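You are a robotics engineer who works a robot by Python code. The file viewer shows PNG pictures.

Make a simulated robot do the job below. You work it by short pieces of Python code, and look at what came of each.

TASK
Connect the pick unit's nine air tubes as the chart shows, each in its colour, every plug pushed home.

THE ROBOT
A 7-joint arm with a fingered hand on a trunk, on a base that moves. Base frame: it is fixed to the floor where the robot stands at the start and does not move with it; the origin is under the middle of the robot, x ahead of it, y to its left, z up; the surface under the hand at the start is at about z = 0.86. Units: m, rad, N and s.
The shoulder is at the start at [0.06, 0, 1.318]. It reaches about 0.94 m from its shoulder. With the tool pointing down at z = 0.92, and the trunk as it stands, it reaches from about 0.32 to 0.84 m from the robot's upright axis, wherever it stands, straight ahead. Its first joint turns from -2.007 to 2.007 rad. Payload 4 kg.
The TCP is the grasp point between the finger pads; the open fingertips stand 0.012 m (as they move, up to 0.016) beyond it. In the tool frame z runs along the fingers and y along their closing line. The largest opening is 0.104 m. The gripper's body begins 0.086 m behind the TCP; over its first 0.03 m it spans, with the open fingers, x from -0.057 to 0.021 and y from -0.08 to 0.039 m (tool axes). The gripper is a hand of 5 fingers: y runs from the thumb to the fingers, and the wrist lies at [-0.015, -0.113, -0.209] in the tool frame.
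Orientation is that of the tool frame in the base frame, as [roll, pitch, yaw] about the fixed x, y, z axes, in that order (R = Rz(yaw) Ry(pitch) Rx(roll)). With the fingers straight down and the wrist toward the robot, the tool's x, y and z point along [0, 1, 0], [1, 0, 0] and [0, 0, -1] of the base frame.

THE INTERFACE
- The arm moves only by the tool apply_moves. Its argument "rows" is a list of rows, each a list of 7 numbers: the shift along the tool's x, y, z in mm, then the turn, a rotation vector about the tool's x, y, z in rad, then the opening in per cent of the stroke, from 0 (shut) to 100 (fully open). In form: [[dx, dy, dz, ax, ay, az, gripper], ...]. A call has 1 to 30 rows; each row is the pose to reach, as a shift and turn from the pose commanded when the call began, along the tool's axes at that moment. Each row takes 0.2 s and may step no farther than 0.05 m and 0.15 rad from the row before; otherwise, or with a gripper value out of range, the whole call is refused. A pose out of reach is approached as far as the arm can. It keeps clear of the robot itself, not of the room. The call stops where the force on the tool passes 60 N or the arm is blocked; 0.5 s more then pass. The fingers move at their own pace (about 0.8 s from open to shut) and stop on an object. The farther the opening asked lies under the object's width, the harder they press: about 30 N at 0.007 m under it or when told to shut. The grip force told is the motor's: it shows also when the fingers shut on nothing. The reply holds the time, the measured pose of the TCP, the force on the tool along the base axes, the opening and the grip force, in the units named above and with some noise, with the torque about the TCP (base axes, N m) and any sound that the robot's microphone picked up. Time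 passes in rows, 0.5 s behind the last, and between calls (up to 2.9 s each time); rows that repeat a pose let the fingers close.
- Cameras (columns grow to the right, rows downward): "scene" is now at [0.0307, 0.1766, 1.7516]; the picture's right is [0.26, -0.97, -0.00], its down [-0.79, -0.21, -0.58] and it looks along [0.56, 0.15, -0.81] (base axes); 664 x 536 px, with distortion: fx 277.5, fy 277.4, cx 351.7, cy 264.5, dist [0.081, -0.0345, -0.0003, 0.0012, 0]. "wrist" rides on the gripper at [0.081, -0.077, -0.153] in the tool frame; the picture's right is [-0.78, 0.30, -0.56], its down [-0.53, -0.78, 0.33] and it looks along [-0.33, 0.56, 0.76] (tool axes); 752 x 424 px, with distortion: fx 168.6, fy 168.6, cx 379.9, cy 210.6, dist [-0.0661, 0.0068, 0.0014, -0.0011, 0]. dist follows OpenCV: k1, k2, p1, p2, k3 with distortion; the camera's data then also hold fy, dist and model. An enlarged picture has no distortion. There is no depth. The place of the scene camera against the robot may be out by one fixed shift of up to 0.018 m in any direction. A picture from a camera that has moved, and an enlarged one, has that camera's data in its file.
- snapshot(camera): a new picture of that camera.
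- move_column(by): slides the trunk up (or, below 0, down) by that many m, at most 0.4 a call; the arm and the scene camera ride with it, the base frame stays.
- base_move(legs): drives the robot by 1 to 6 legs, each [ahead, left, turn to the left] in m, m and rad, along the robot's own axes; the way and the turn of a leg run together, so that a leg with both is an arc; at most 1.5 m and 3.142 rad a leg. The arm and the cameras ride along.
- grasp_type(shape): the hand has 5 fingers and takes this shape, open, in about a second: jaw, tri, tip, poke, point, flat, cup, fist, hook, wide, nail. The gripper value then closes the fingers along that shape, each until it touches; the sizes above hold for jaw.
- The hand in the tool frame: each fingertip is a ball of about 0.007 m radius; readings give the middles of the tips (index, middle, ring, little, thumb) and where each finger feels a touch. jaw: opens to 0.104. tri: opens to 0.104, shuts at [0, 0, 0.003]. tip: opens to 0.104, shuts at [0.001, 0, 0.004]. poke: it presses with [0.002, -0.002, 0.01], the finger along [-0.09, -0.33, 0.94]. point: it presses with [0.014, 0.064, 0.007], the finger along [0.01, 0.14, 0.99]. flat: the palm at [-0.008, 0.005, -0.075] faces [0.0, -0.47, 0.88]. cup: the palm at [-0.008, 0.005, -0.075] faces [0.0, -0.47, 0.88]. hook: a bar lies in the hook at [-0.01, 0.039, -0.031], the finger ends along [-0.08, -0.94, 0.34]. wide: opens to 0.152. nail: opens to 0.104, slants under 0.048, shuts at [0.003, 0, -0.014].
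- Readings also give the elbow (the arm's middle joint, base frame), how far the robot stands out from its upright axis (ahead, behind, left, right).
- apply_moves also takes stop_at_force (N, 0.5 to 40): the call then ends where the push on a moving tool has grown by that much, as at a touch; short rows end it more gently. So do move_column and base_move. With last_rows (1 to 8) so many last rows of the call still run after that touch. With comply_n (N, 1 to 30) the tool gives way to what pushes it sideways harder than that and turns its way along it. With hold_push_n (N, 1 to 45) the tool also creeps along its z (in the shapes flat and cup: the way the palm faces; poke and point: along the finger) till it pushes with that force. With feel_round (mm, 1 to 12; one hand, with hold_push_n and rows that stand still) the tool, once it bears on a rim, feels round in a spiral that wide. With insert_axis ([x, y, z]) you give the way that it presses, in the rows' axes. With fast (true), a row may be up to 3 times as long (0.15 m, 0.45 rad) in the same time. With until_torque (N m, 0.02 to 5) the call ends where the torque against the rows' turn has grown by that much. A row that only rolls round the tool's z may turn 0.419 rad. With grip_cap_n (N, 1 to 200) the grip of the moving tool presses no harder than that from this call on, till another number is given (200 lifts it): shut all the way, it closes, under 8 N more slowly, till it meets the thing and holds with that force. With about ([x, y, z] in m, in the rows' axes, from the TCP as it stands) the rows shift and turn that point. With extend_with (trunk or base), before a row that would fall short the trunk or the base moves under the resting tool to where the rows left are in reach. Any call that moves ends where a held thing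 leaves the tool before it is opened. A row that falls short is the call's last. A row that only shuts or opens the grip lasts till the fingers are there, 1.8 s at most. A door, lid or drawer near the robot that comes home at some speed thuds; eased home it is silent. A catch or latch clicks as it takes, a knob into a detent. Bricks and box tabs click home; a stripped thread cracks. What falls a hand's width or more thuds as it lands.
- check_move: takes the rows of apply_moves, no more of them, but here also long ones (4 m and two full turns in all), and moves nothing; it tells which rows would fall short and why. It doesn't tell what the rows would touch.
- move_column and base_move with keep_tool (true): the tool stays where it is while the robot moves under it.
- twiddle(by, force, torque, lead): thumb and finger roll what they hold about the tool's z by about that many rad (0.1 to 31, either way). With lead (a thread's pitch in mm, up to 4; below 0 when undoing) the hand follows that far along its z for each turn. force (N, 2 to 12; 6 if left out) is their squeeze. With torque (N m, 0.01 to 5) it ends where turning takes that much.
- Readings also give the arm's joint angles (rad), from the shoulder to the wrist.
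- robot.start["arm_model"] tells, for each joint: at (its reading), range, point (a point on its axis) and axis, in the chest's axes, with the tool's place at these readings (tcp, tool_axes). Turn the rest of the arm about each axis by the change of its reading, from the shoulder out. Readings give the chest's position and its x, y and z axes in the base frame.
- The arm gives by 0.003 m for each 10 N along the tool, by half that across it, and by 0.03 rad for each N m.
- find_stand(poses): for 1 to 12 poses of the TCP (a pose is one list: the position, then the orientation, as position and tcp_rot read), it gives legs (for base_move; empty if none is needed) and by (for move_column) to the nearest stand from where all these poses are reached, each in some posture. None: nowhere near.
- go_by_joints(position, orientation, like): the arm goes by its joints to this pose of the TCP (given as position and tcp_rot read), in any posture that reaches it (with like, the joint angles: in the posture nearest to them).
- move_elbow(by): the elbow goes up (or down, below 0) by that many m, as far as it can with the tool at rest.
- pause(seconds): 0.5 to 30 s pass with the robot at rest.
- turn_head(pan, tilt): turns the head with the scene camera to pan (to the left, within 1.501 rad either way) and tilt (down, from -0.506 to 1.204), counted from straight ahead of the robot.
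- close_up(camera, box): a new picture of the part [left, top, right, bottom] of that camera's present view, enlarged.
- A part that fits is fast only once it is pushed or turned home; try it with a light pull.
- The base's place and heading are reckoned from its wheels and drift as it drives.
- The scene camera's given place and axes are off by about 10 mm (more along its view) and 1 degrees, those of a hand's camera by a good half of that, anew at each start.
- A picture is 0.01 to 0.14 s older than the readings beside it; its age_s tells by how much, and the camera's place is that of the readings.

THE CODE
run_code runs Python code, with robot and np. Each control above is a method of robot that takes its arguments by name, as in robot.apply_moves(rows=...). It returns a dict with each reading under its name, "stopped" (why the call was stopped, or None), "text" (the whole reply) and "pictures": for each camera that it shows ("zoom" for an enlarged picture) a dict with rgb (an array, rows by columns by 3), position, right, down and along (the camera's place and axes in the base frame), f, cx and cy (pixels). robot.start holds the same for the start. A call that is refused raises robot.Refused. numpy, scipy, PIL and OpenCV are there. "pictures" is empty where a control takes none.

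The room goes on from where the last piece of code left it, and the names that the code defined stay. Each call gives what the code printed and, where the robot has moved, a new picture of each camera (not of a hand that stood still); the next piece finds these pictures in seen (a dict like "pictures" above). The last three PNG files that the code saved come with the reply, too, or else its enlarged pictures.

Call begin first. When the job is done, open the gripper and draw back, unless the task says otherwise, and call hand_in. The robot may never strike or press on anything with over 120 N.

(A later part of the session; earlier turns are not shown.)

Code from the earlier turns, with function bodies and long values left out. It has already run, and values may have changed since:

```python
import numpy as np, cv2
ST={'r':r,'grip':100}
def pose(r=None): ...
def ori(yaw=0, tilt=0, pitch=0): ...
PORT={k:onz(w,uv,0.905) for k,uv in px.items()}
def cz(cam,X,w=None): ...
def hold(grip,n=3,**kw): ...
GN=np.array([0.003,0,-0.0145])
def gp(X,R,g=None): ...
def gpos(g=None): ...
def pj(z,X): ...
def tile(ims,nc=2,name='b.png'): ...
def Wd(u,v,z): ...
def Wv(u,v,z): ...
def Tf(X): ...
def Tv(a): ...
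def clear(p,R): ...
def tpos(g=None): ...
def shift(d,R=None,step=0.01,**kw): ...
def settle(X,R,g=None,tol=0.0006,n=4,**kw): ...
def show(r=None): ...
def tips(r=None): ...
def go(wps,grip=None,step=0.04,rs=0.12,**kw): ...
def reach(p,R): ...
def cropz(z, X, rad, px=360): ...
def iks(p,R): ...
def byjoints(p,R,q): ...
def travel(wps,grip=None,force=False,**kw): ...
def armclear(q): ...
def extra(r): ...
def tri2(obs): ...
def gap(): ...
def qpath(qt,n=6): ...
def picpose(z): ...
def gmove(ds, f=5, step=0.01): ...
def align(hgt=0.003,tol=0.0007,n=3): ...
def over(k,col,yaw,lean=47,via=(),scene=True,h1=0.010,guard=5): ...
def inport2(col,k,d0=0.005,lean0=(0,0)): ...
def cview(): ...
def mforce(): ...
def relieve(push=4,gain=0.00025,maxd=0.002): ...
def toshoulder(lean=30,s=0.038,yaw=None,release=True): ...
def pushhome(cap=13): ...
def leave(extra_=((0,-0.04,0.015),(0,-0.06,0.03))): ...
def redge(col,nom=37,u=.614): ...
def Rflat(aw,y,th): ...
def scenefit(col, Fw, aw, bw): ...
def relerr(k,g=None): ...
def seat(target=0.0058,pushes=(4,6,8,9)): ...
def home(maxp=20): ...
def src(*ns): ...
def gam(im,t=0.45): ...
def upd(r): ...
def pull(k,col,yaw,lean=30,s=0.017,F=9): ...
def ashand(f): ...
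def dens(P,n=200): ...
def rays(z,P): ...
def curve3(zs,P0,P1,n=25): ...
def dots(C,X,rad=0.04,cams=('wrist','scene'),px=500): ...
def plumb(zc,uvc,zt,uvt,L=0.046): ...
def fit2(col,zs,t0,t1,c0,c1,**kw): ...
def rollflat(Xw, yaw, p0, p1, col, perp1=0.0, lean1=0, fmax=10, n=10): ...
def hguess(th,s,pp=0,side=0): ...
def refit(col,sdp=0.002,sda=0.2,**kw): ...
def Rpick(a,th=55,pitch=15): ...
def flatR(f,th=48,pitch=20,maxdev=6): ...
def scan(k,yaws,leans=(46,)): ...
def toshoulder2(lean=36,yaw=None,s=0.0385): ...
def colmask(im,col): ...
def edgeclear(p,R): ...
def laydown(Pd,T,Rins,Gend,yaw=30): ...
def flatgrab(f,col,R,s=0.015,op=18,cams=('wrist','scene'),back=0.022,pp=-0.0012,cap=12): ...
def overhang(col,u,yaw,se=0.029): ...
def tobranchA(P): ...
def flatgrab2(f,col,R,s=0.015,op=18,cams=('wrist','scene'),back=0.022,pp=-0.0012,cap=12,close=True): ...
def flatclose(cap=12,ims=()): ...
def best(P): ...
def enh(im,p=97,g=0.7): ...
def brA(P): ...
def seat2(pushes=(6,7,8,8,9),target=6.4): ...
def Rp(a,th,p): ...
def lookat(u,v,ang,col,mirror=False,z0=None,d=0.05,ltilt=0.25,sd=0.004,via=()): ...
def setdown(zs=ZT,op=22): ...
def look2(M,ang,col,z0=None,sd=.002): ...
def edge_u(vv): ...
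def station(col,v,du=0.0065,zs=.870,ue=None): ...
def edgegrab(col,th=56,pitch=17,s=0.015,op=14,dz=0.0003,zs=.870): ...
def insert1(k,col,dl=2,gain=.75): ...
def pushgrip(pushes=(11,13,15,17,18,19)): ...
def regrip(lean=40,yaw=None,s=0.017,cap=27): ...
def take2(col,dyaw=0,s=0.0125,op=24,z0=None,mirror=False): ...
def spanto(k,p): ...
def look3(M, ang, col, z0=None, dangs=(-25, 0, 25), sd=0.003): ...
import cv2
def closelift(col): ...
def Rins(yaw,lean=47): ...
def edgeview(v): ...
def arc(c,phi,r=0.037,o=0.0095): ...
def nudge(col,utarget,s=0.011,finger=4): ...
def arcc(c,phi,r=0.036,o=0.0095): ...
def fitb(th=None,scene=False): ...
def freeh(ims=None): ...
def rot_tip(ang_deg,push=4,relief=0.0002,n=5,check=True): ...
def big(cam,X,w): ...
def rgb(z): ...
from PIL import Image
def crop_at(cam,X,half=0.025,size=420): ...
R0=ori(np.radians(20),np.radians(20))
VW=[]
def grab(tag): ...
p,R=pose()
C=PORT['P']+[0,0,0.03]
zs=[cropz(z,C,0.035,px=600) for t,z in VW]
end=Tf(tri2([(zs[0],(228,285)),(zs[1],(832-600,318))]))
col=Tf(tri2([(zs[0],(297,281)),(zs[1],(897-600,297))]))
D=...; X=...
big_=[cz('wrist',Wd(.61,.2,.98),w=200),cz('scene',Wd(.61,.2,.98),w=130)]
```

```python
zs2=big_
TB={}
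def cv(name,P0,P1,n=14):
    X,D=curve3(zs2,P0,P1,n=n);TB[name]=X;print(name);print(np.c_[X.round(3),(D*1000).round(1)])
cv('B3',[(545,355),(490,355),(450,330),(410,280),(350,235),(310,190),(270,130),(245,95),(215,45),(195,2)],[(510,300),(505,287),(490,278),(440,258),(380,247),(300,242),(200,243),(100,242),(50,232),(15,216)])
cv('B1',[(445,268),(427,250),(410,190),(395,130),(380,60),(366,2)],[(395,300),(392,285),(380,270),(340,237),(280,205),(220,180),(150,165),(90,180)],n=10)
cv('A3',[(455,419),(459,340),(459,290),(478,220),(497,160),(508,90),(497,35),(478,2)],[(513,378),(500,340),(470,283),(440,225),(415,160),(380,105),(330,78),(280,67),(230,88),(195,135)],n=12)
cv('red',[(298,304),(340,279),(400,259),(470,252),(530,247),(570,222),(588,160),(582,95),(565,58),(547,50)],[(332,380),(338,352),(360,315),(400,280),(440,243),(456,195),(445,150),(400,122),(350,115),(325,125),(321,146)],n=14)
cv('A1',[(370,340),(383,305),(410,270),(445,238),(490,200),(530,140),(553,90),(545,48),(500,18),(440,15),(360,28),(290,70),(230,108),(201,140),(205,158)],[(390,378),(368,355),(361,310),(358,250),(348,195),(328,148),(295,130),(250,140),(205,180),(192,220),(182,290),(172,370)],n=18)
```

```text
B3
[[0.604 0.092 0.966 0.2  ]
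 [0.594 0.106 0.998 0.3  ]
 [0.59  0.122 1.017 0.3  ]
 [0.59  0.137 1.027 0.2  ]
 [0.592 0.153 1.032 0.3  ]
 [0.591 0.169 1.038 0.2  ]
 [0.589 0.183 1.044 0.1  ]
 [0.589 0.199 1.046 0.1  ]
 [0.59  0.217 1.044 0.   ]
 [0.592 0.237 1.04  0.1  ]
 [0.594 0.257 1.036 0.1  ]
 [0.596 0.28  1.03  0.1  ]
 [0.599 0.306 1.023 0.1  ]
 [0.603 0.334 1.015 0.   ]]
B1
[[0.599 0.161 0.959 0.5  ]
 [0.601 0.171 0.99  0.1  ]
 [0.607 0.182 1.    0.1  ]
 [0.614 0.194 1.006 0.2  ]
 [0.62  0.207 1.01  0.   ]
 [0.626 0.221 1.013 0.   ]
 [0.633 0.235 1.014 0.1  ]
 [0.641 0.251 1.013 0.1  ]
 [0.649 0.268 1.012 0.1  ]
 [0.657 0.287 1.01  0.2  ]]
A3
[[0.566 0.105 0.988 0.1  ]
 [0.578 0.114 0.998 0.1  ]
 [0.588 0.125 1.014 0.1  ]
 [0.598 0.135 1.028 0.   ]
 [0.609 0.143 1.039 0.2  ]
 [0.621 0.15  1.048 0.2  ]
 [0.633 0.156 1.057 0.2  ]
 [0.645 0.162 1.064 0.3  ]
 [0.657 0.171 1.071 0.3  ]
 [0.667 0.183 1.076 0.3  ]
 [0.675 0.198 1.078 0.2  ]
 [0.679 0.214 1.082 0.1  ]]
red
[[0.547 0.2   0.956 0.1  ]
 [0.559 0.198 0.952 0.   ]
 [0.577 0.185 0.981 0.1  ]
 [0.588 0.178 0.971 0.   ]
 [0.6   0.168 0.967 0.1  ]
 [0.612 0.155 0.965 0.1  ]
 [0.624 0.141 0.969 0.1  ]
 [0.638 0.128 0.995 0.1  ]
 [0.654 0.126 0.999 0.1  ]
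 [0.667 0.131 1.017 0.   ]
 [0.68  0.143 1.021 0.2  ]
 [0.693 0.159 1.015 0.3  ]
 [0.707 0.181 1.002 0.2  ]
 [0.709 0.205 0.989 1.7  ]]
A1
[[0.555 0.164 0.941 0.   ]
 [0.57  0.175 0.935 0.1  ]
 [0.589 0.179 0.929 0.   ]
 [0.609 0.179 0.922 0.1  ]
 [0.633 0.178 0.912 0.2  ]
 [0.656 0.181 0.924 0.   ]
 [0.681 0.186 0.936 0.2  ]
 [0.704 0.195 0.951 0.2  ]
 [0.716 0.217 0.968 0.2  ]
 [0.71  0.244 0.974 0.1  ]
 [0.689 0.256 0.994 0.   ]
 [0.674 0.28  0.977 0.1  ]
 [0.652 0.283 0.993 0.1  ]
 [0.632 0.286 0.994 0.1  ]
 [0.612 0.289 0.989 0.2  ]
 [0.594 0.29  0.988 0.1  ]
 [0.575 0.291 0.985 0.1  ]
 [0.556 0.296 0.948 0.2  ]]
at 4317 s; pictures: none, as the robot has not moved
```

```python
Xp=Wd(.567,.1955,.9535)
for yaw in (-100,-85,-70,-55):
  for tilt,pitch in ((5,0),(5,15),(5,-15)):
    Rr=ori(np.radians(yaw),np.radians(tilt),np.radians(pitch));P=gp(Xp,Rr);cam=Tf(P[0]+Rr@[0.081,-0.077,-0.153]);w=Tf(P[0]+Rr@[-0.015,-0.113,-0.209])
    S=iks(*P);print(yaw,tilt,pitch,'cam',cam.round(3),'wrist',w.round(3),'reach %.2f'%reach(*P),clear(*P))
    SA=sorted([q for q in S if q[5]<0],key=lambda q:abs(q[2]))[:1];SB=sorted([q for q in S if q[5]>=0],key=lambda q:abs(q[2]))[:1]
    for q in SA+SB: print('    ',np.round(q,2),armclear(q))
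print([ (j['range']) for j in robot.start['arm_model']['joints']] if 'joints' in robot.start['arm_model'] else robot.start['arm_model'])
```

```text
-100 5 0 cam [0.645 0.26  1.098] wrist [0.552 0.313 1.146] reach 0.41 {'chart': 0.066, 'wall': 0.288, 'table': 0.088, 'unit': 0.03, 'plugs': -0.0}
     [-0.59  1.02  0.    1.9   2.41 -0.8  -0.1 ] (array([0.488, 0.27 , 1.487]), np.float64(0.061))
     [-0.63  1.02 -0.05  1.9  -0.68  0.78  3.  ] (array([0.481, 0.28 , 1.487]), np.float64(0.061))
-100 5 15 cam [0.637 0.222 1.113] wrist [0.541 0.26  1.168] reach 0.36 {'chart': 0.063, 'wall': 0.296, 'table': 0.079, 'unit': 0.023, 'plugs': -0.003}
     [-0.39  0.93  0.1   2.05  2.18 -0.55 -0.  ] (array([0.501, 0.21 , 1.513]), np.float64(0.059))
     [-0.51  0.93 -0.04  2.05 -0.78  0.47  3.  ] (array([0.485, 0.242, 1.514]), np.float64(0.059))
-100 5 -15 cam [0.653 0.292 1.074] wrist [0.563 0.358 1.11 ] reach 0.45 {'chart': 0.074, 'wall': 0.279, 'table': 0.079, 'unit': 0.026, 'plugs': 0.007}
     [-0.67  1.14  0.    1.73  2.46 -1.11 -0.1 ] (array([0.492, 0.301, 1.448]), np.float64(0.065))
     [-0.91  1.18 -0.29  1.73 -0.38  0.99  2.82] (array([0.44 , 0.359, 1.437]), np.float64(0.059))
-85 5 0 cam [0.626 0.278 1.098] wrist [0.522 0.305 1.146] reach 0.38 {'chart': 0.038, 'wall': 0.309, 'table': 0.088, 'unit': 0.03, 'plugs': 0.007}
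     [-0.64  1.   -0.02  1.99  2.17 -0.71 -0.07] (array([0.477, 0.28 , 1.492]), np.float64(0.033))
     [-0.72  1.   -0.11  1.99 -0.88  0.66  3.  ] (array([0.463, 0.299, 1.491]), np.float64(0.033))
-85 5 15 cam [0.628 0.239 1.113] wrist [0.525 0.251 1.168] reach 0.35 {'chart': 0.05, 'wall': 0.307, 'table': 0.079, 'unit': 0.023, 'plugs': 0.001}
     [-0.41  0.92  0.08  2.1   1.93 -0.48 -0.01] (array([0.497, 0.214, 1.515]), np.float64(0.045))
     [-0.56  0.92 -0.09  2.1  -1.02  0.37  3.  ] (array([0.477, 0.252, 1.515]), np.float64(0.045))
-85 5 -15 cam [0.625 0.311 1.074] wrist [0.521 0.352 1.11 ] reach 0.42 {'chart': 0.032, 'wall': 0.31, 'table': 0.079, 'unit': 0.026, 'plugs': 0.006}
     [-0.6   1.13  0.14  1.85  2.11 -1.1   0.02] (array([0.503, 0.282, 1.453]), np.float64(0.026))
     [-0.83  1.13 -0.12  1.85 -0.79  0.94  3.  ] (array([0.454, 0.337, 1.453]), np.float64(0.026))
-70 5 0 cam [0.602 0.29  1.098] wrist [0.496 0.29  1.146] reach 0.35 {'chart': 0.013, 'wall': 0.334, 'table': 0.088, 'unit': 0.03, 'plugs': 0.004}
     [-0.5   1.    0.13  2.09  1.73 -0.77  0.07] (array([0.498, 0.246, 1.493]), np.float64(0.008))
     [-0.91  1.02 -0.29  2.09 -1.03  0.44  3.  ] (array([0.425, 0.34 , 1.485]), np.float64(0.008))
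-70 5 15 cam [0.614 0.254 1.113] wrist [0.512 0.238 1.168] reach 0.33 {'chart': 0.039, 'wall': 0.321, 'table': 0.079, 'unit': 0.023, 'plugs': 0.006}
     [-0.41  0.91  0.05  2.16  1.62 -0.43  0.04] (array([0.495, 0.214, 1.517]), np.float64(0.034))
     [-0.75  0.95 -0.3   2.16 -1.16  0.16  2.97] (array([0.448, 0.298, 1.508]), np.float64(0.034))
-70 5 -15 cam [0.593 0.322 1.074] wrist [0.483 0.335 1.11 ] reach 0.39 {'chart': -0.007, 'wall': 0.344, 'table': 0.079, 'unit': 0.026, 'plugs': 0.002}
     [-0.81  1.11 -0.05  1.97  2.   -0.89  0.02] (array([0.456, 0.332, 1.459]), np.float64(-0.012))
     [-1.04  1.14 -0.29  1.97 -0.89  0.71  3.  ] (array([0.402, 0.379, 1.448]), np.float64(-0.012))
-55 5 0 cam [0.577 0.296 1.098] wrist [0.474 0.268 1.146] reach 0.33 {'chart': -0.006, 'wall': 0.362, 'table': 0.088, 'unit': 0.03, 'plugs': 0.0}
     [-0.51  0.99  0.1   2.18  1.4  -0.74  0.16] (array([0.497, 0.247, 1.495]), np.float64(-0.011))
     [-0.63  0.99 -0.01  2.18 -1.71  0.64 -2.96] (array([0.477, 0.276, 1.496]), np.float64(-0.011))
-55 5 15 cam [0.598 0.264 1.113] wrist [0.503 0.223 1.168] reach 0.32 {'chart': 0.031, 'wall': 0.339, 'table': 0.079, 'unit': 0.023, 'plugs': 0.0}
     [-0.32  0.91  0.11  2.2   1.26 -0.46  0.09] (array([0.504, 0.192, 1.517]), np.float64(0.026))
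     [-0.69  0.94 -0.27  2.2  -2.08  0.19 -2.69] (array([0.458, 0.284, 1.51 ]), np.float64(0.026))
-55 5 -15 cam [0.559 0.325 1.074] wrist [0.45  0.308 1.11 ] reach 0.35 {'chart': -0.04, 'wall': 0.37, 'table': 0.079, 'unit': 0.026, 'plugs': -0.002}
     [-0.82  1.11 -0.04  2.1   1.64 -0.87  0.19] (array([0.456, 0.332, 1.459]), np.float64(-0.045))
     [-0.77  1.11  0.01  2.1  -1.53  0.91 -2.95] (array([0.466, 0.322, 1.459]), np.float64(-0.045))
{'at': [0.28606, 0.4016, -0.39898, 2.16927, -1.61216, -0.50597, 1.15593], 'range': [[-1.95477, 1.95477], [-0.31416, 2.70526], [-2.56563, 2.56563], [0.03491, 2.6529], [-2.86234, 2.86234], [-2.00713, 2.00713], [-3.00197, 3.00197]], 'point': [[0.0587, -0.0001, -0.0998], [0.0586, -0.0001, 0.0002], [0.0979, -0.0117, 0.0969], [0.1896, -0.0388, 0.3225], [0.2311, -0.0885, 0.2311], [0.3195, -0.194, 0.0369], [0.3617, -0.194, -0.019]], 'axis': [[0.001, 0.0001, -1.0], [0.2822, 0.9594, 0.0004], [0.3741, -0.1104, 0.9208], [0.6032, 0.7832, -0.1511], [0.3712, -0.4434, -0.8159], [-0.7302, 0.4033, -0.5514], [0.6027, 0.0001, -0.798]], 'slides': [False, False, False, False, False, False, False], 'tcp': [0.4332, -0.1789, -0.1722], 'tool_axes': [[0.0001, 1.0, 0.0002], [1.0, -0.0001, 0.0011], [0.0011, 0.0002, -1.0]]}
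at 4317 s; pictures: none, as the robot has not moved
```

```python
RP=ori(np.radians(-97),np.radians(3),np.radians(3))
Ph=gp(Wd(.60,.21,1.22),RP)
S=[q for q in iks(*Ph) if q[5]<0 and q[4]>0];qT=min(S,key=lambda q:abs(q[2]));print(np.round(qT,2),armclear(qT),clear(*Ph))
r=shift(Wv(0,0,0.06),step=0.03,stop_at_force=4);show()
qpath(qT,8)
```

```text
[-0.29  0.38  0.31  1.86  2.55 -1.37 -0.57] (array([0.365, 0.141, 1.629]), np.float64(0.21)) {'chart': 0.167, 'wall': 0.254, 'table': 0.352, 'unit': 0.269, 'plugs': 0.26}
G [0.6991 0.0976 1.2271] F [-0.2, -0.8, 0.2] elbow [ 0.331 -0.059  1.599] arm-chart 0.210 q [1.065, 0.562, 0.956, 1.89, 0.326, 0.531, -0.77] 
[0.752 0.135 1.244] z [ 0.05  0.42 -0.9 ] y [0.99 0.11 0.1 ] 0.294
[0.792 0.156 1.256] z [ 0.2   0.46 -0.86] y [ 0.98 -0.16  0.14] 0.296
[0.813 0.164 1.26 ] z [ 0.32  0.44 -0.84] y [ 0.9  -0.43  0.12] 0.297
[0.813 0.166 1.255] z [ 0.4   0.38 -0.84] y [ 0.75 -0.66  0.06] 0.297
[0.791 0.167 1.244] z [ 0.42  0.28 -0.86] y [ 0.55 -0.83 -0.  ] 0.295
[0.745 0.173 1.23 ] z [ 0.37  0.18 -0.91] y [ 0.32 -0.94 -0.06] 0.279
[0.68  0.187 1.22 ] z [ 0.24  0.1  -0.96] y [ 0.09 -0.99 -0.08] 0.22
[0.6  0.21 1.22] z [ 0.06  0.05 -1.  ] y [-0.12 -0.99 -0.05] 0.167
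at 4320 s; pictures: scene, wrist
```

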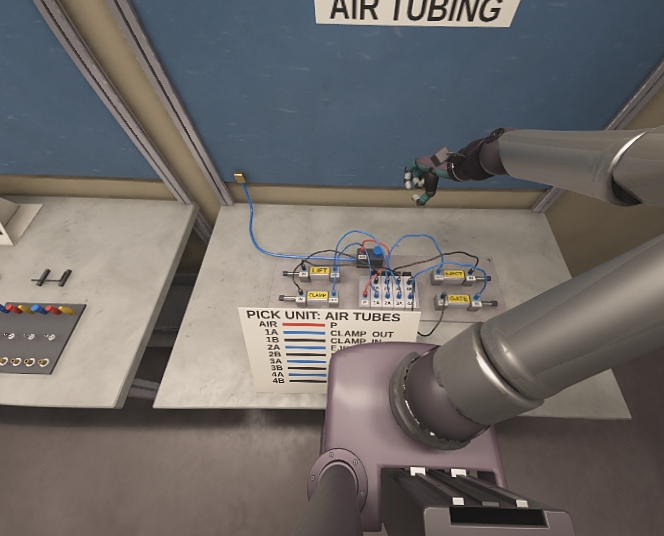

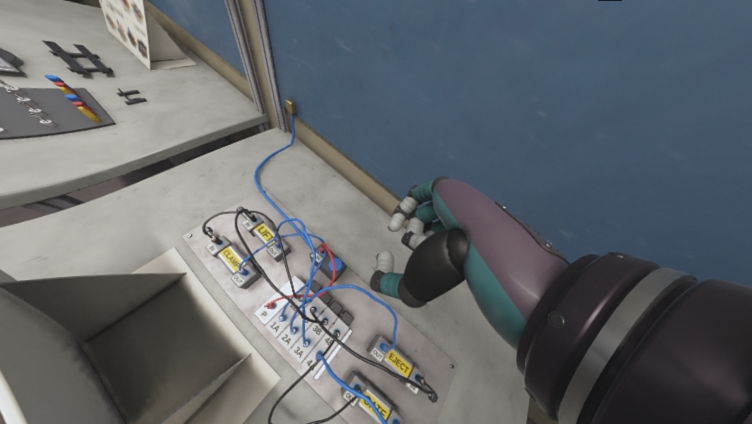

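```python
byjoints(Ph[0],Ph[1],qT);show();print(extra(ST['r']))
upd(robot.pause(seconds=0.5))
z=cz('wrist',PORT['P']+[0,0,0.03]);VW.append(('c',z))
tile([cropz(z,PORT['P']+[0,0,0.03],0.035,px=600)['rgb']],1)
```

```text
G [0.601  0.211  1.2198] F [-1.2, 0.6, -0.7] elbow [0.363 0.14  1.629] arm-chart 0.210 q [-0.278, 0.372, 0.332, 1.861, 2.55, -1.372, -0.572] 
G [0.601  0.211  1.2198] F [-1.2, 0.6, -0.7] elbow [0.363 0.14  1.629] arm-chart 0.210 q [-0.278, 0.372, 0.332, 1.861, 2.55, -1.372, -0.572] 
[]
at 4324 s; pictures: scene, wrist, b.png
```

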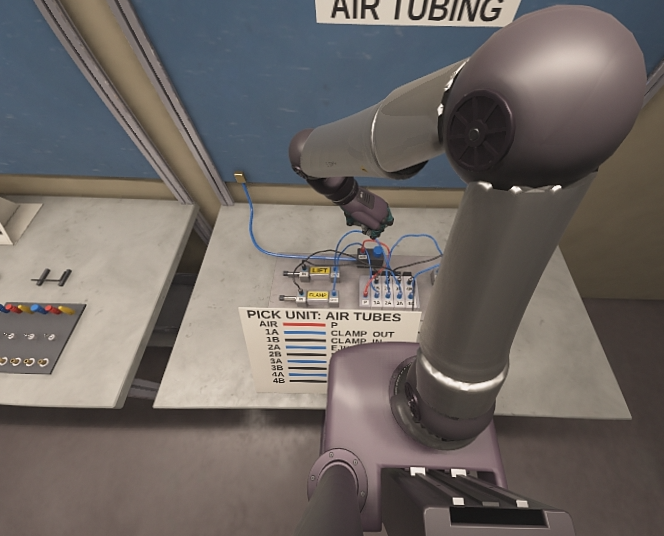

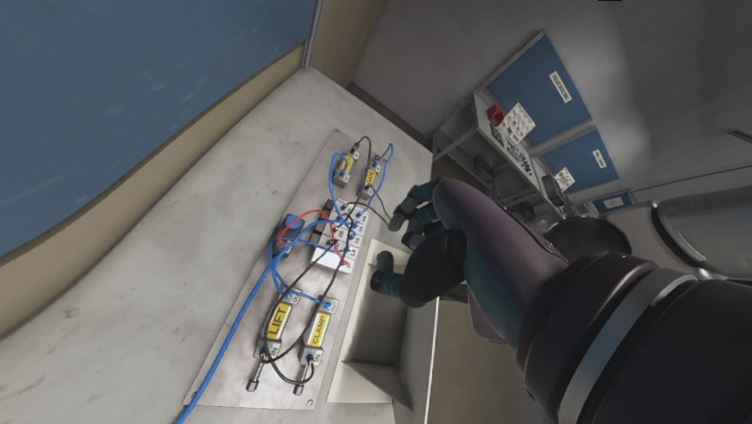

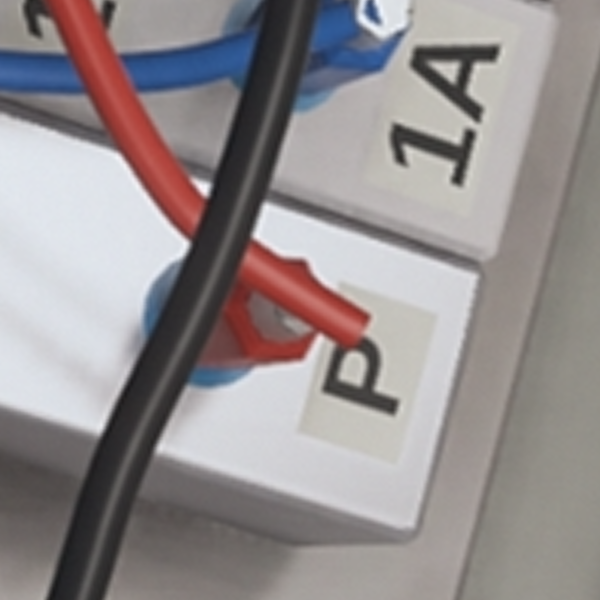

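```python
travel([gp(Wd(.555,.200,1.12),RP)],grip=20,stop_at_force=4,step=0.02);show()
r=go([gp(Wd(.555,.199,1.04),RP)],grip=20,stop_at_force=3,step=0.01);print(r['stopped']);show()
if not r['stopped']:
    r=go([gp(Wd(.557,.198,.99),RP)],grip=20,stop_at_force=3,step=0.01);print(r['stopped']);show()
upd(robot.pause(seconds=0.5))
z=cz('wrist',PORT['P']+[0,0,0.03]);VW.append(('d',z));zsn=cz('scene',PORT['P']+[0,0,0.03])
tile([cropz(z,PORT['P']+[0,0,0.036],0.03,px=600)['rgb'],cropz(zsn,PORT['P']+[0,0,0.036],0.04,px=600)['rgb']],2)
```

```text
G [0.5543 0.1999 1.1206] F [0.4, 0.9, -1.5] elbow [0.402 0.159 1.609] arm-chart 0.169 q [-0.323, 0.506, 0.319, 2.07, 2.457, -1.117, -0.326] 
None
G [0.5568 0.1985 1.0399] F [0.2, 0.2, 0.3] elbow [0.461 0.19  1.561] arm-chart 0.102 q [-0.367, 0.738, 0.258, 2.051, 2.325, -0.962, -0.154] 
None
G [0.5562 0.1974 0.9894] F [0.4, -0.5, 0.6] elbow [0.49  0.214 1.525] arm-chart 0.068 q [-0.412, 0.885, 0.201, 2.012, 2.258, -0.869, -0.066]
at 4336 s; pictures: scene, wrist, b.png
```

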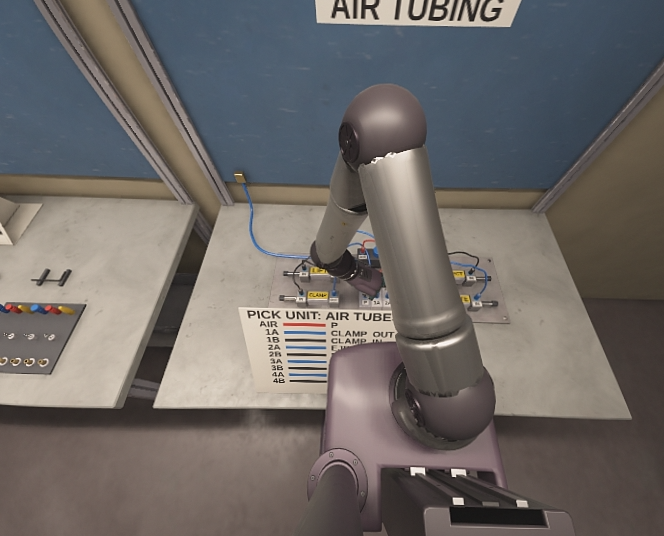

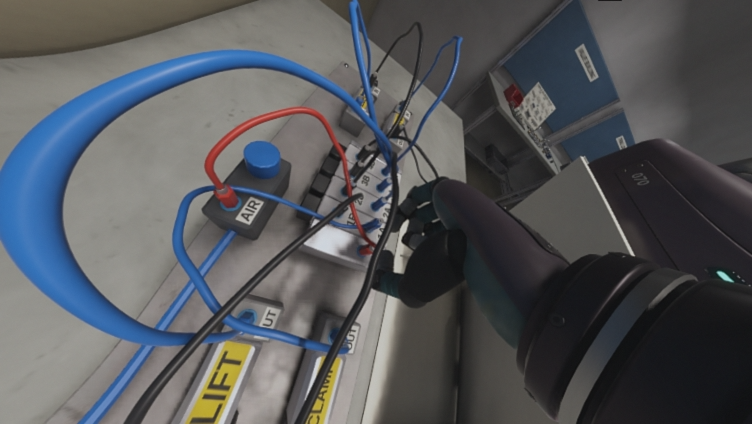

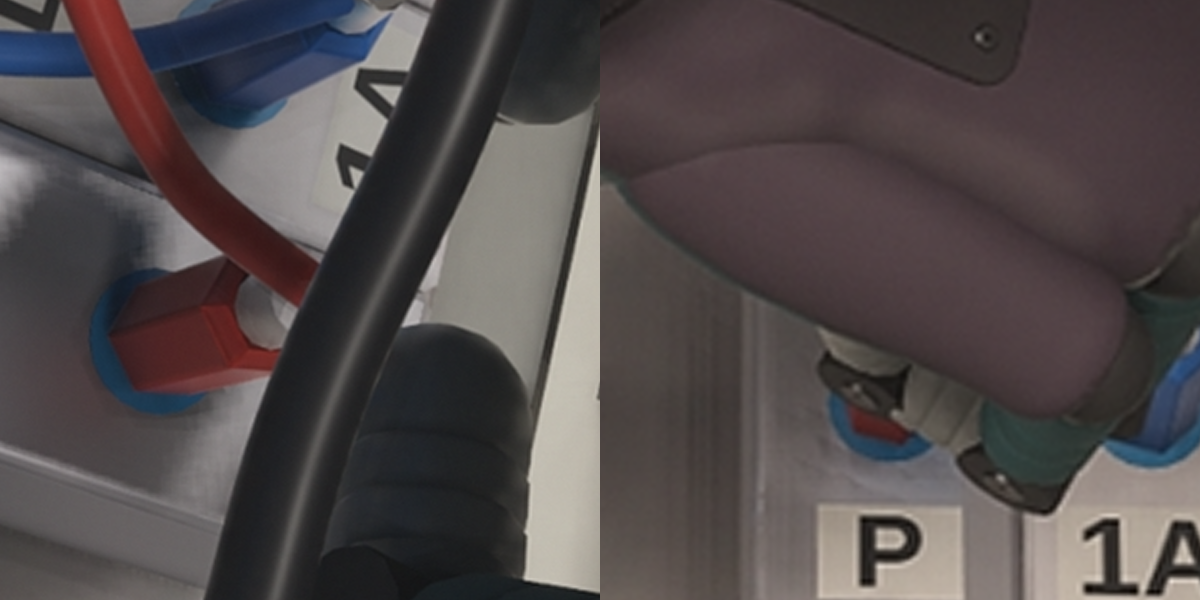

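```python
r=go([gp(Wd(.564,.197,.972),RP)],grip=16,stop_at_force=3,step=0.006);print(r['stopped']);show()
upd(robot.pause(seconds=0.5));tips()
z=cz('wrist',PORT['P']+[0,0,0.036]);VW.append(('e',z))
zc=cropz(z,PORT['P']+[0,0,0.036],0.03,px=700);im=gam(zc['rgb'],0.6).copy()
for x in X if False else [(.5472,.2001,.9551),(.5535,.1989,.9536),(.5601,.1974,.9529),(.5667,.1954,.9532),(.5733,.192,.9549),(.5796,.1876,.9574),(.5524,.1969,.9504)]:
    uv=pj(zc,Wd(*x)[None])[0];cv2.circle(im,(int(uv[0]),int(uv[1])),3,(255,255,0),-1)
tile([im],1)
```

```text
None
G [0.5626 0.1989 0.9711] F [-0.2, -0.2, -1.3] elbow [0.501 0.218 1.51 ] arm-chart 0.065 q [-0.408, 0.939, 0.188, 1.977, 2.232, -0.846, -0.061] 
w 0.015 gf 0.0 F [0.1, 0.2, 0.1] i [2.9, 14.1, -13.0] t [1.9, -15.6, -15.2] touch None None
at 4338 s; pictures: scene, wrist, b.png
```

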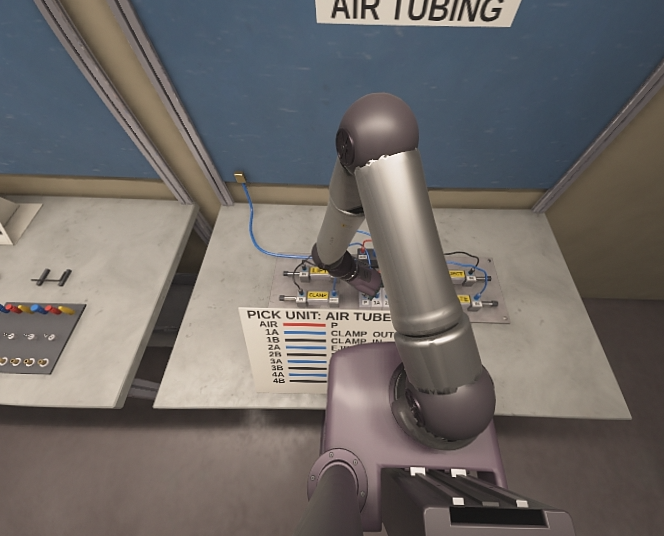

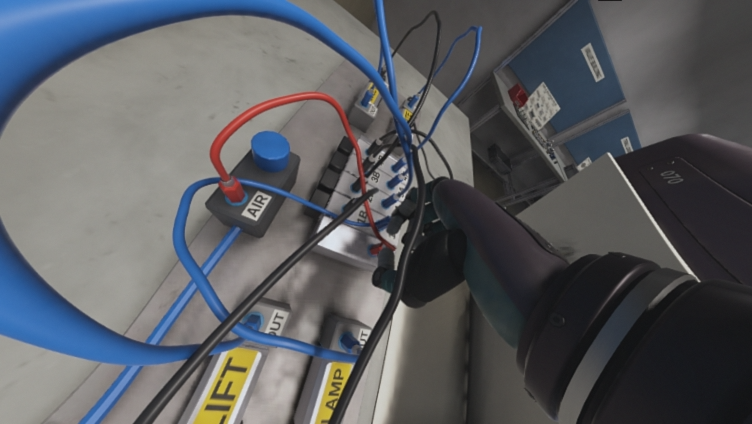

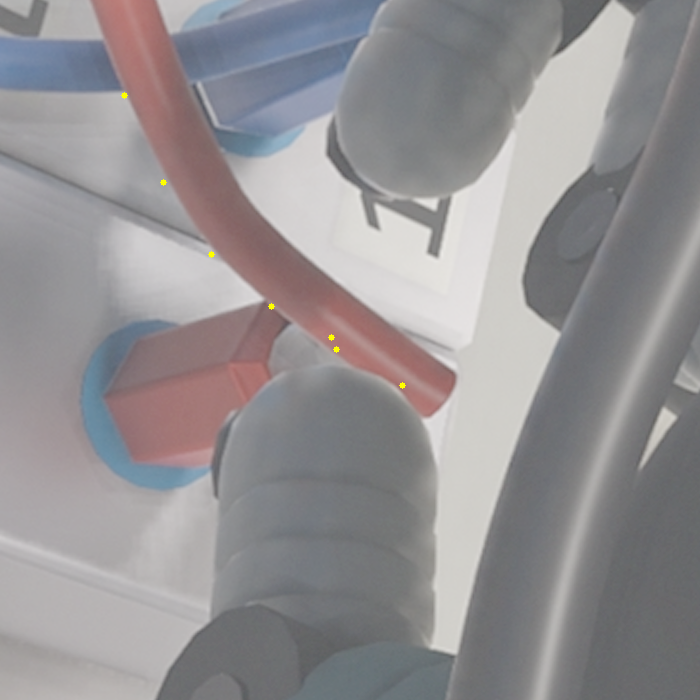

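```python
C=PORT['P']+[0,0,0.03]
za,zb,zcc=[cropz(VW[i][1],C,0.035,px=600) for i in range(3)];ze=zc
print('port in e',pj(ze,PORT['P'][None]),'in c',pj(zcc,PORT['P'][None]),'in a',pj(za,PORT['P'][None]),'in b',pj(zb,PORT['P'][None]))
obs={'a':(za,(228,285)),'b':(zb,(232,318)),'c':(zcc,(362,330)),'e':(ze,(441,396))}
for ks in ('ab','ce','ae','be','abce'):
    print(ks,Tf(tri2([obs[k] for k in ks])).round(4))
Xr,D=curve3([ze,za],[(441,396),(350,330),(260,260),(195,185),(150,90),(122,5)],[(228,285),(330,226),(440,166),(520,135),(590,108)],n=9)
print(np.c_[Xr.round(4),(D*1000).round(1)])
print(Tf(tpos()).round(4),Tf(gpos()).round(4))
```

```text
port in e [[153.476  401.9578]] in c [[219.9566 316.4863]] in a [[409.6    372.2321]] in b [[371.7188 302.9119]]
ab [0.5466 0.2004 0.9549]
ce [0.5481 0.202  0.9625]
ae [0.5461 0.1999 0.9569]
be [0.5459 0.2002 0.9579]
abce [0.5462 0.2001 0.9566]
[[0.5461 0.1999 0.9569 3.1   ]
 [0.5498 0.1986 0.9561 0.    ]
 [0.5553 0.1972 0.9556 0.    ]
 [0.5608 0.1958 0.9554 0.    ]
 [0.5663 0.194  0.9557 0.1   ]
 [0.5713 0.1918 0.9566 0.    ]
 [0.5759 0.189  0.9582 0.    ]
 [0.5799 0.1859 0.9601 0.1   ]
 [0.5837 0.1828 0.962  0.1   ]]
[0.5622 0.1991 0.9733] [0.5626 0.1989 0.971 ]
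at 4338 s; pictures: none, as the robot has not moved
```

```python
gT=GN+np.array([0,-0.0015,0])
Xg=Wd(.5665,.194,.9552)
r=go([gp(Xg,RP,gT)],grip=16,stop_at_force=3,step=0.005);print(r['stopped'])
settle(Xg,RP,g=gT,stop_at_force=3,tol=0.0007,n=2);print(Tf(tpos(gT)).round(4))
def endview(tag=None,px=500,rad=0.025):
    z=cz('wrist',PORT['P']+[0,0,0.036]);zc=cropz(z,PORT['P']+[0,0,0.036],rad,px=px);im=gam(zc['rgb'],0.6).copy()
    for x,c in (((.5461,.2,.9569),(255,255,0)),((.5524,.1969,.9504),(0,255,0))):
        uv=pj(zc,Wd(*x)[None])[0];cv2.circle(im,(int(uv[0]),int(uv[1])),3,c,-1)
    return im
upd(robot.pause(seconds=0.5));i0=endview();F0=mforce().copy();print(Tv(F0).round(2))
hold(0,4,grip_cap_n=8);hold(0,3);tips();print(gap(),Tv(mforce()).round(2))
tile([i0,endview()],2)
```

```text
None
[0.5661 0.1938 0.9542]
[ 0.05  0.49 -0.14]
w 0.0002 gf 8.0 F [-0.8, 1.1, -0.2] i [4.0, 4.1, -13.2] t [1.5, -12.2, -15.1] touch None None 
16.599698792448017 [-0.28  0.42  0.65]
at 4344 s; pictures: scene, wrist, b.png
```

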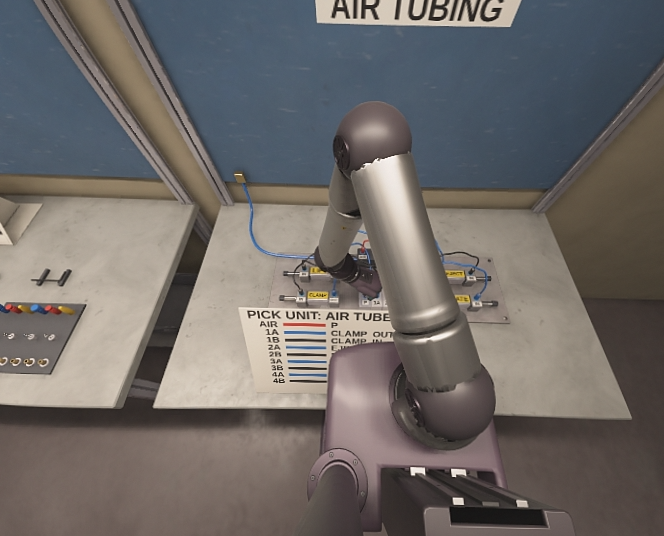

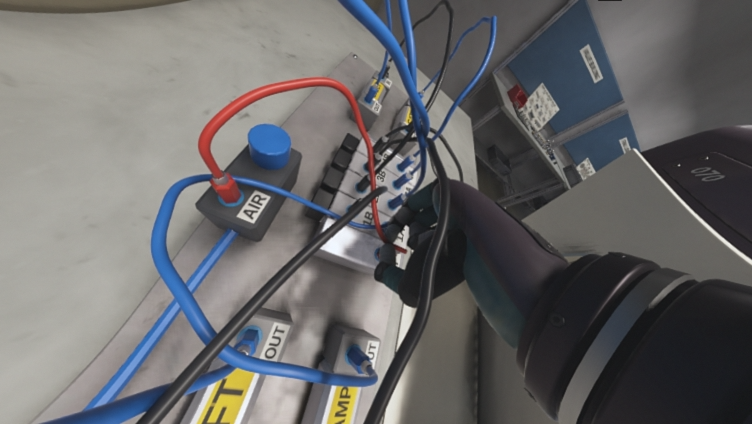

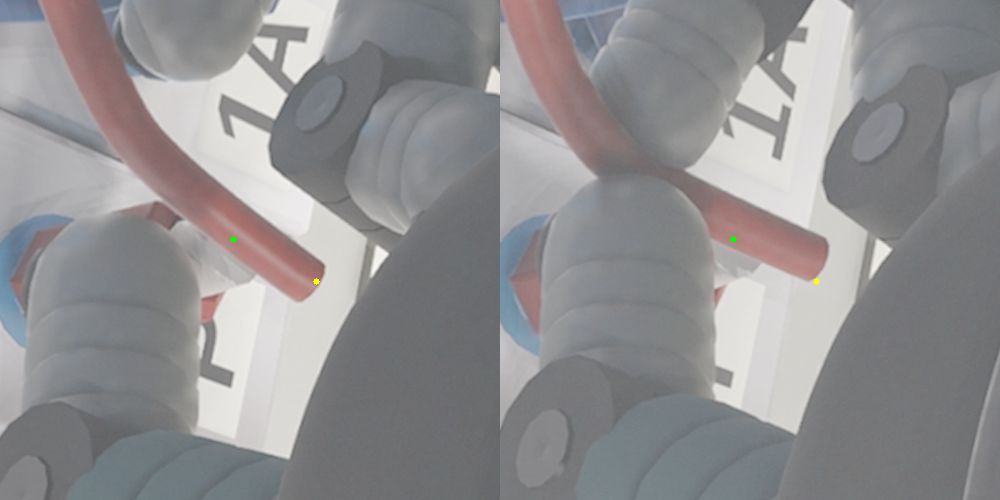

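```python
p0,R0_=pose();ims=[];F0=mforce().copy()
for d in ((0,-0.005,0),(0,0.004,0),(0,0,0.005)):
    r=go([(p0+Wv(*d),R0_)],grip=0,step=0.002,stop_at_force=3);hold(0,4);print(d,r['stopped'],Tv(mforce()-F0).round(2),'gap %.1f'%gap());ims.append(endview())
tile(ims,3)
```

```text
(0, -0.005, 0) None [-0.2   0.63 -0.48] gap 16.6
(0, 0.004, 0) None [ 0.26 -0.75  0.22] gap 16.2
(0, 0, 0.005) None [-0.18  0.14 -2.27] gap 15.6
at 4350 s; pictures: scene, wrist, b.png
```

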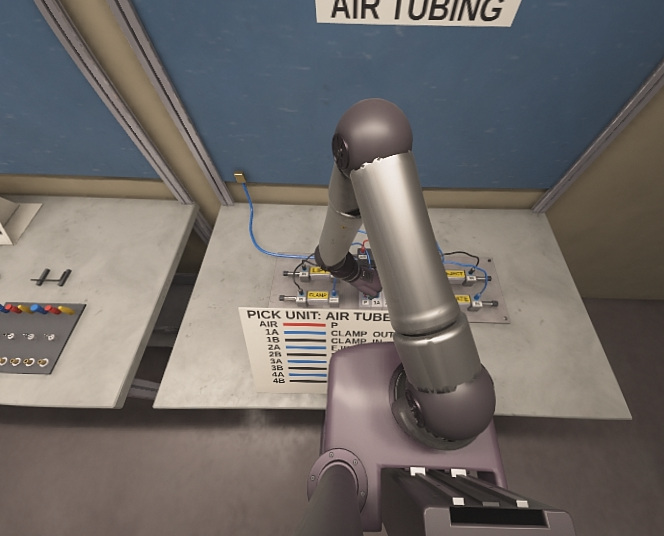

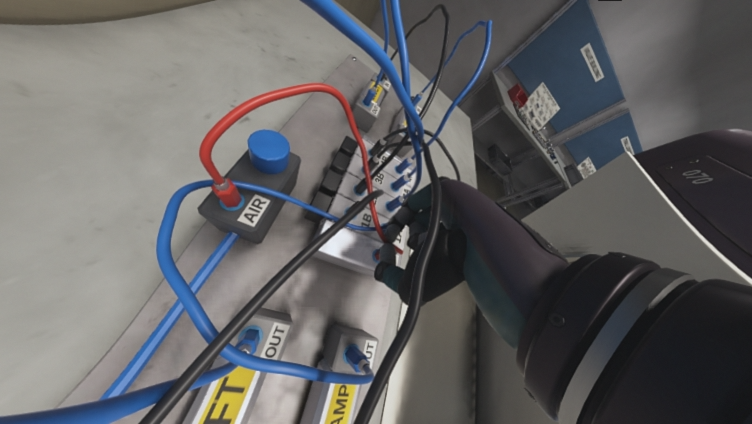

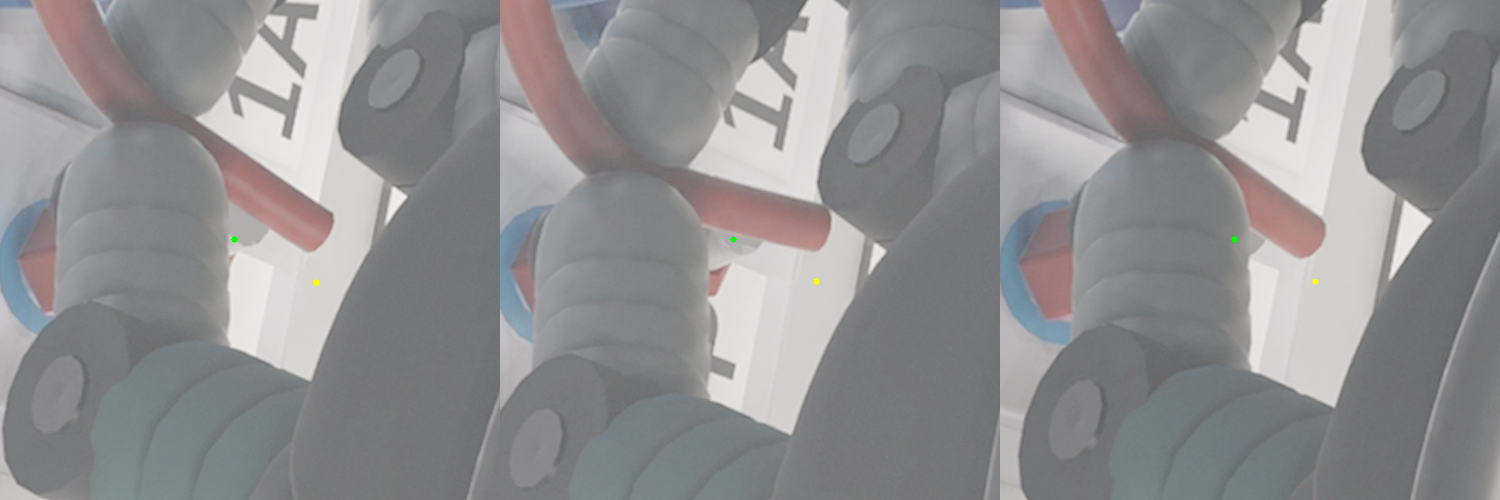

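```python
ims=[]
for d in ((0.002,0.002,0.002),(0.005,0.003,0.002),(0.008,0.003,0.002)):
    r=go([(p0+Wv(*d),R0_)],grip=0,step=0.002,stop_at_force=5);hold(0,4);print(d,r['stopped'],Tv(mforce()-F0).round(2),'gap %.1f'%gap(),Tf(tpos(gT)).round(4));ims.append(endview())
    if r['stopped']: break
tile(ims,3)
```

```text
(0.002, 0.002, 0.002) None [-0.54 -0.71 -1.16] gap 15.6 [0.5686 0.1956 0.9574]
(0.005, 0.003, 0.002) None [-1.87 -0.55 -1.17] gap 15.6 [0.571  0.1952 0.9579]
(0.008, 0.003, 0.002) None [-3.03 -0.44 -0.5 ] gap 15.6 [0.5731 0.1958 0.9553]
at 4355 s; pictures: scene, wrist, b.png
```

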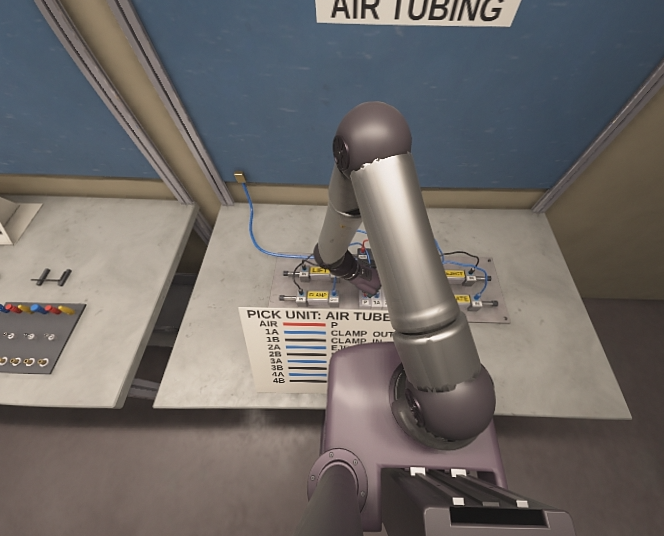

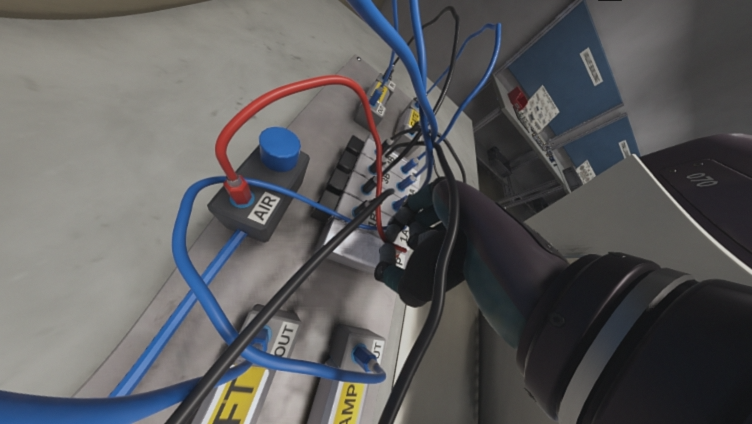

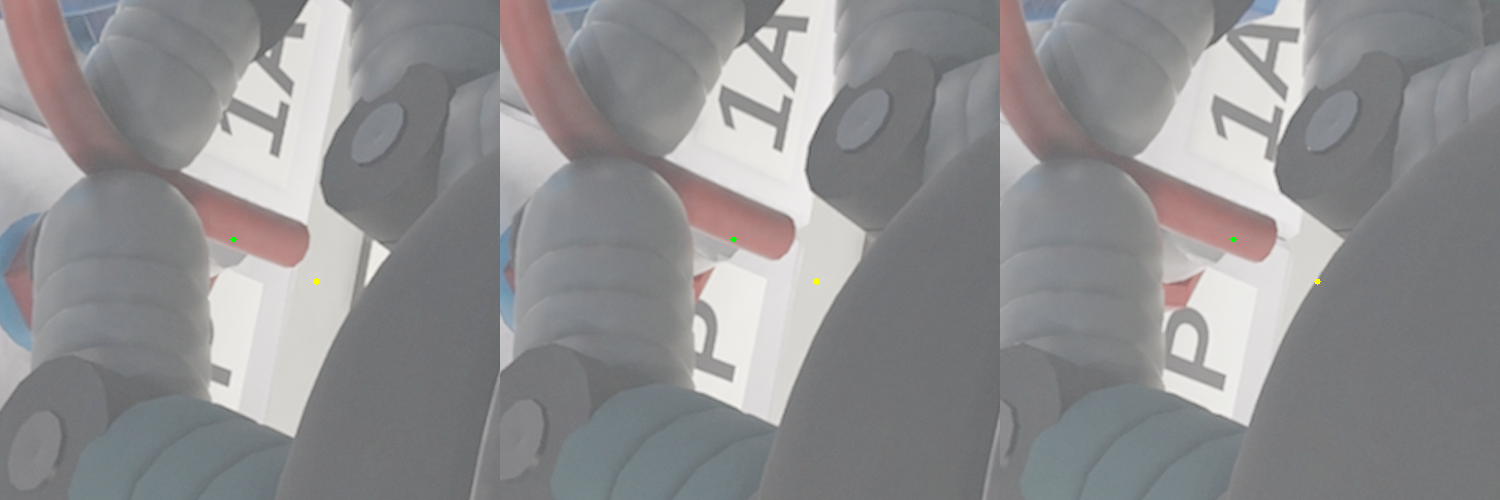

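```python
i0=endview();hold(18,5);hold(18,3);print(Tv(mforce()-F0).round(2));i1=endview()
r=shift(Wv(-0.004,0,0.014),step=0.004,stop_at_force=3);upd(robot.pause(seconds=0.6));print(r['stopped'],Tv(mforce()-F0).round(2));i2=endview()
tile([i0,i1,i2],3)
```

```text
[ 0.3  -0.5  -0.58]
None [-0.08 -0.69 -0.52]
at 4360 s; pictures: scene, wrist, b.png
```

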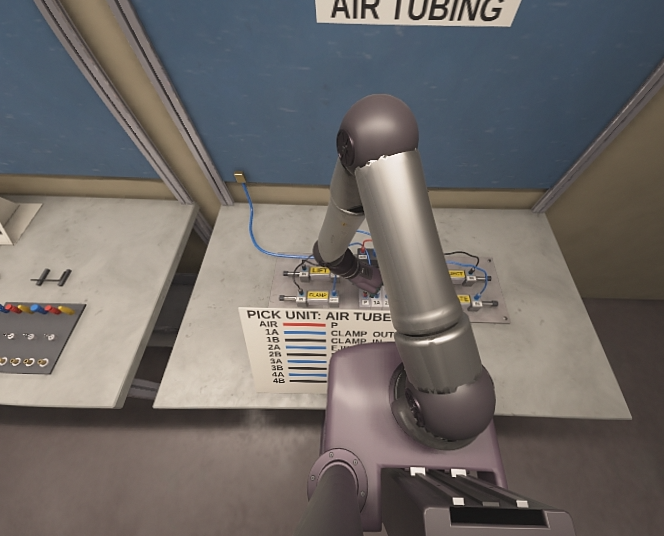

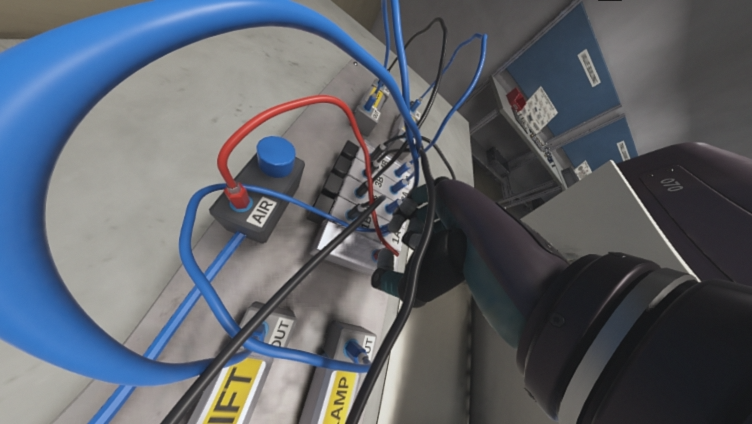

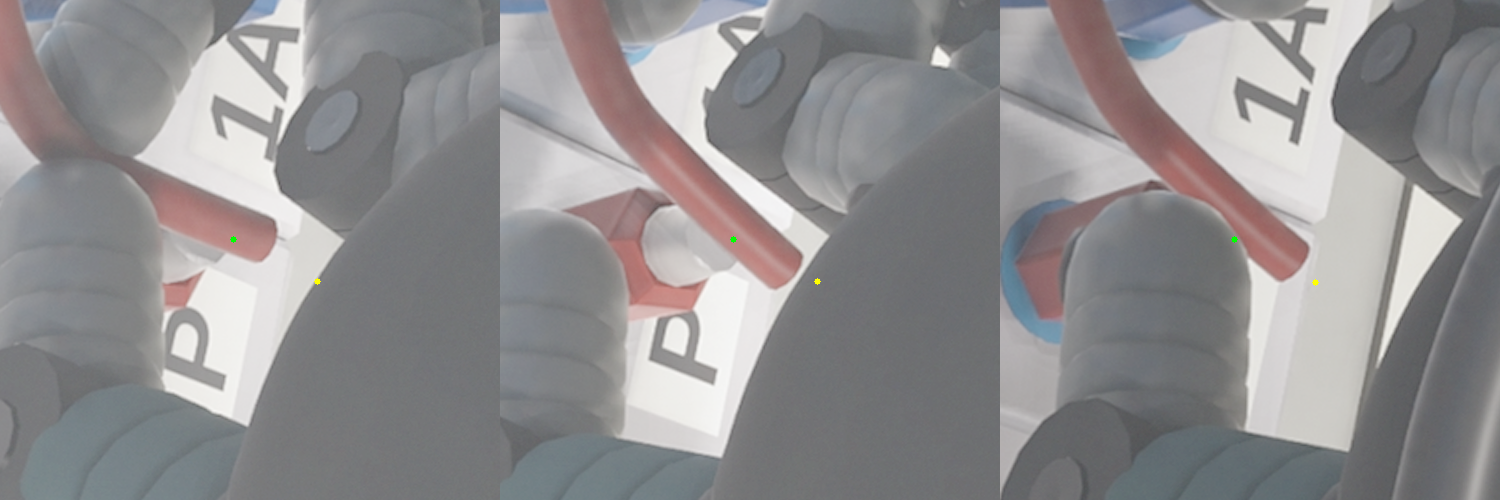

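```python
Xg=Wd(.570,.1925,.9558)
r=go([gp(Xg,RP,gT)],grip=16,stop_at_force=3,step=0.005);print(r['stopped'])
settle(Xg,RP,g=gT,stop_at_force=3,tol=0.0008,n=2);print(Tf(tpos(gT)).round(4))
upd(robot.pause(seconds=0.5));F0=mforce().copy()
hold(0,4,grip_cap_n=7);hold(0,3);tips();print(gap(),Tv(mforce()-F0).round(2))
p0,R0_=pose();PV=np.array([.5535,.198,.9555]);g0=np.array([.570,.1925,.9558])-PV;rad=np.linalg.norm(g0);hd=g0/rad
def arcpt(a): return PV+rad*(np.cos(np.radians(a))*hd+np.sin(np.radians(a))*np.array([0,0,1.]))-(PV+g0)
ims=[endview()]
for a in (20,40):
    r=go([(p0+Wv(*arcpt(a-10)),R0_),(p0+Wv(*arcpt(a)),R0_)],grip=0,step=0.002,stop_at_force=5);hold(0,3);print(a,r['stopped'],Tv(mforce()-F0).round(2),'gap %.1f'%gap(),Tf(tpos(gT)).round(4));ims.append(endview())
    if r['stopped']: break
tile(ims,3)
```

```text
None
[0.5705 0.1927 0.9568]
w 0.0 gf 6.5 F [0.1, 0.8, 0.0] i [3.9, 3.0, -13.5] t [2.2, -12.8, -15.5] touch None None 
16.0165539364746 [-0.28  0.25  0.23]
20 None [-0.6   0.51 -1.6 ] gap 16.0 [0.5688 0.1924 0.9642]
40 None [-0.14  0.04 -2.86] gap 16.0 [0.5656 0.1935 0.9673]
at 4370 s; pictures: scene, wrist, b.png
```

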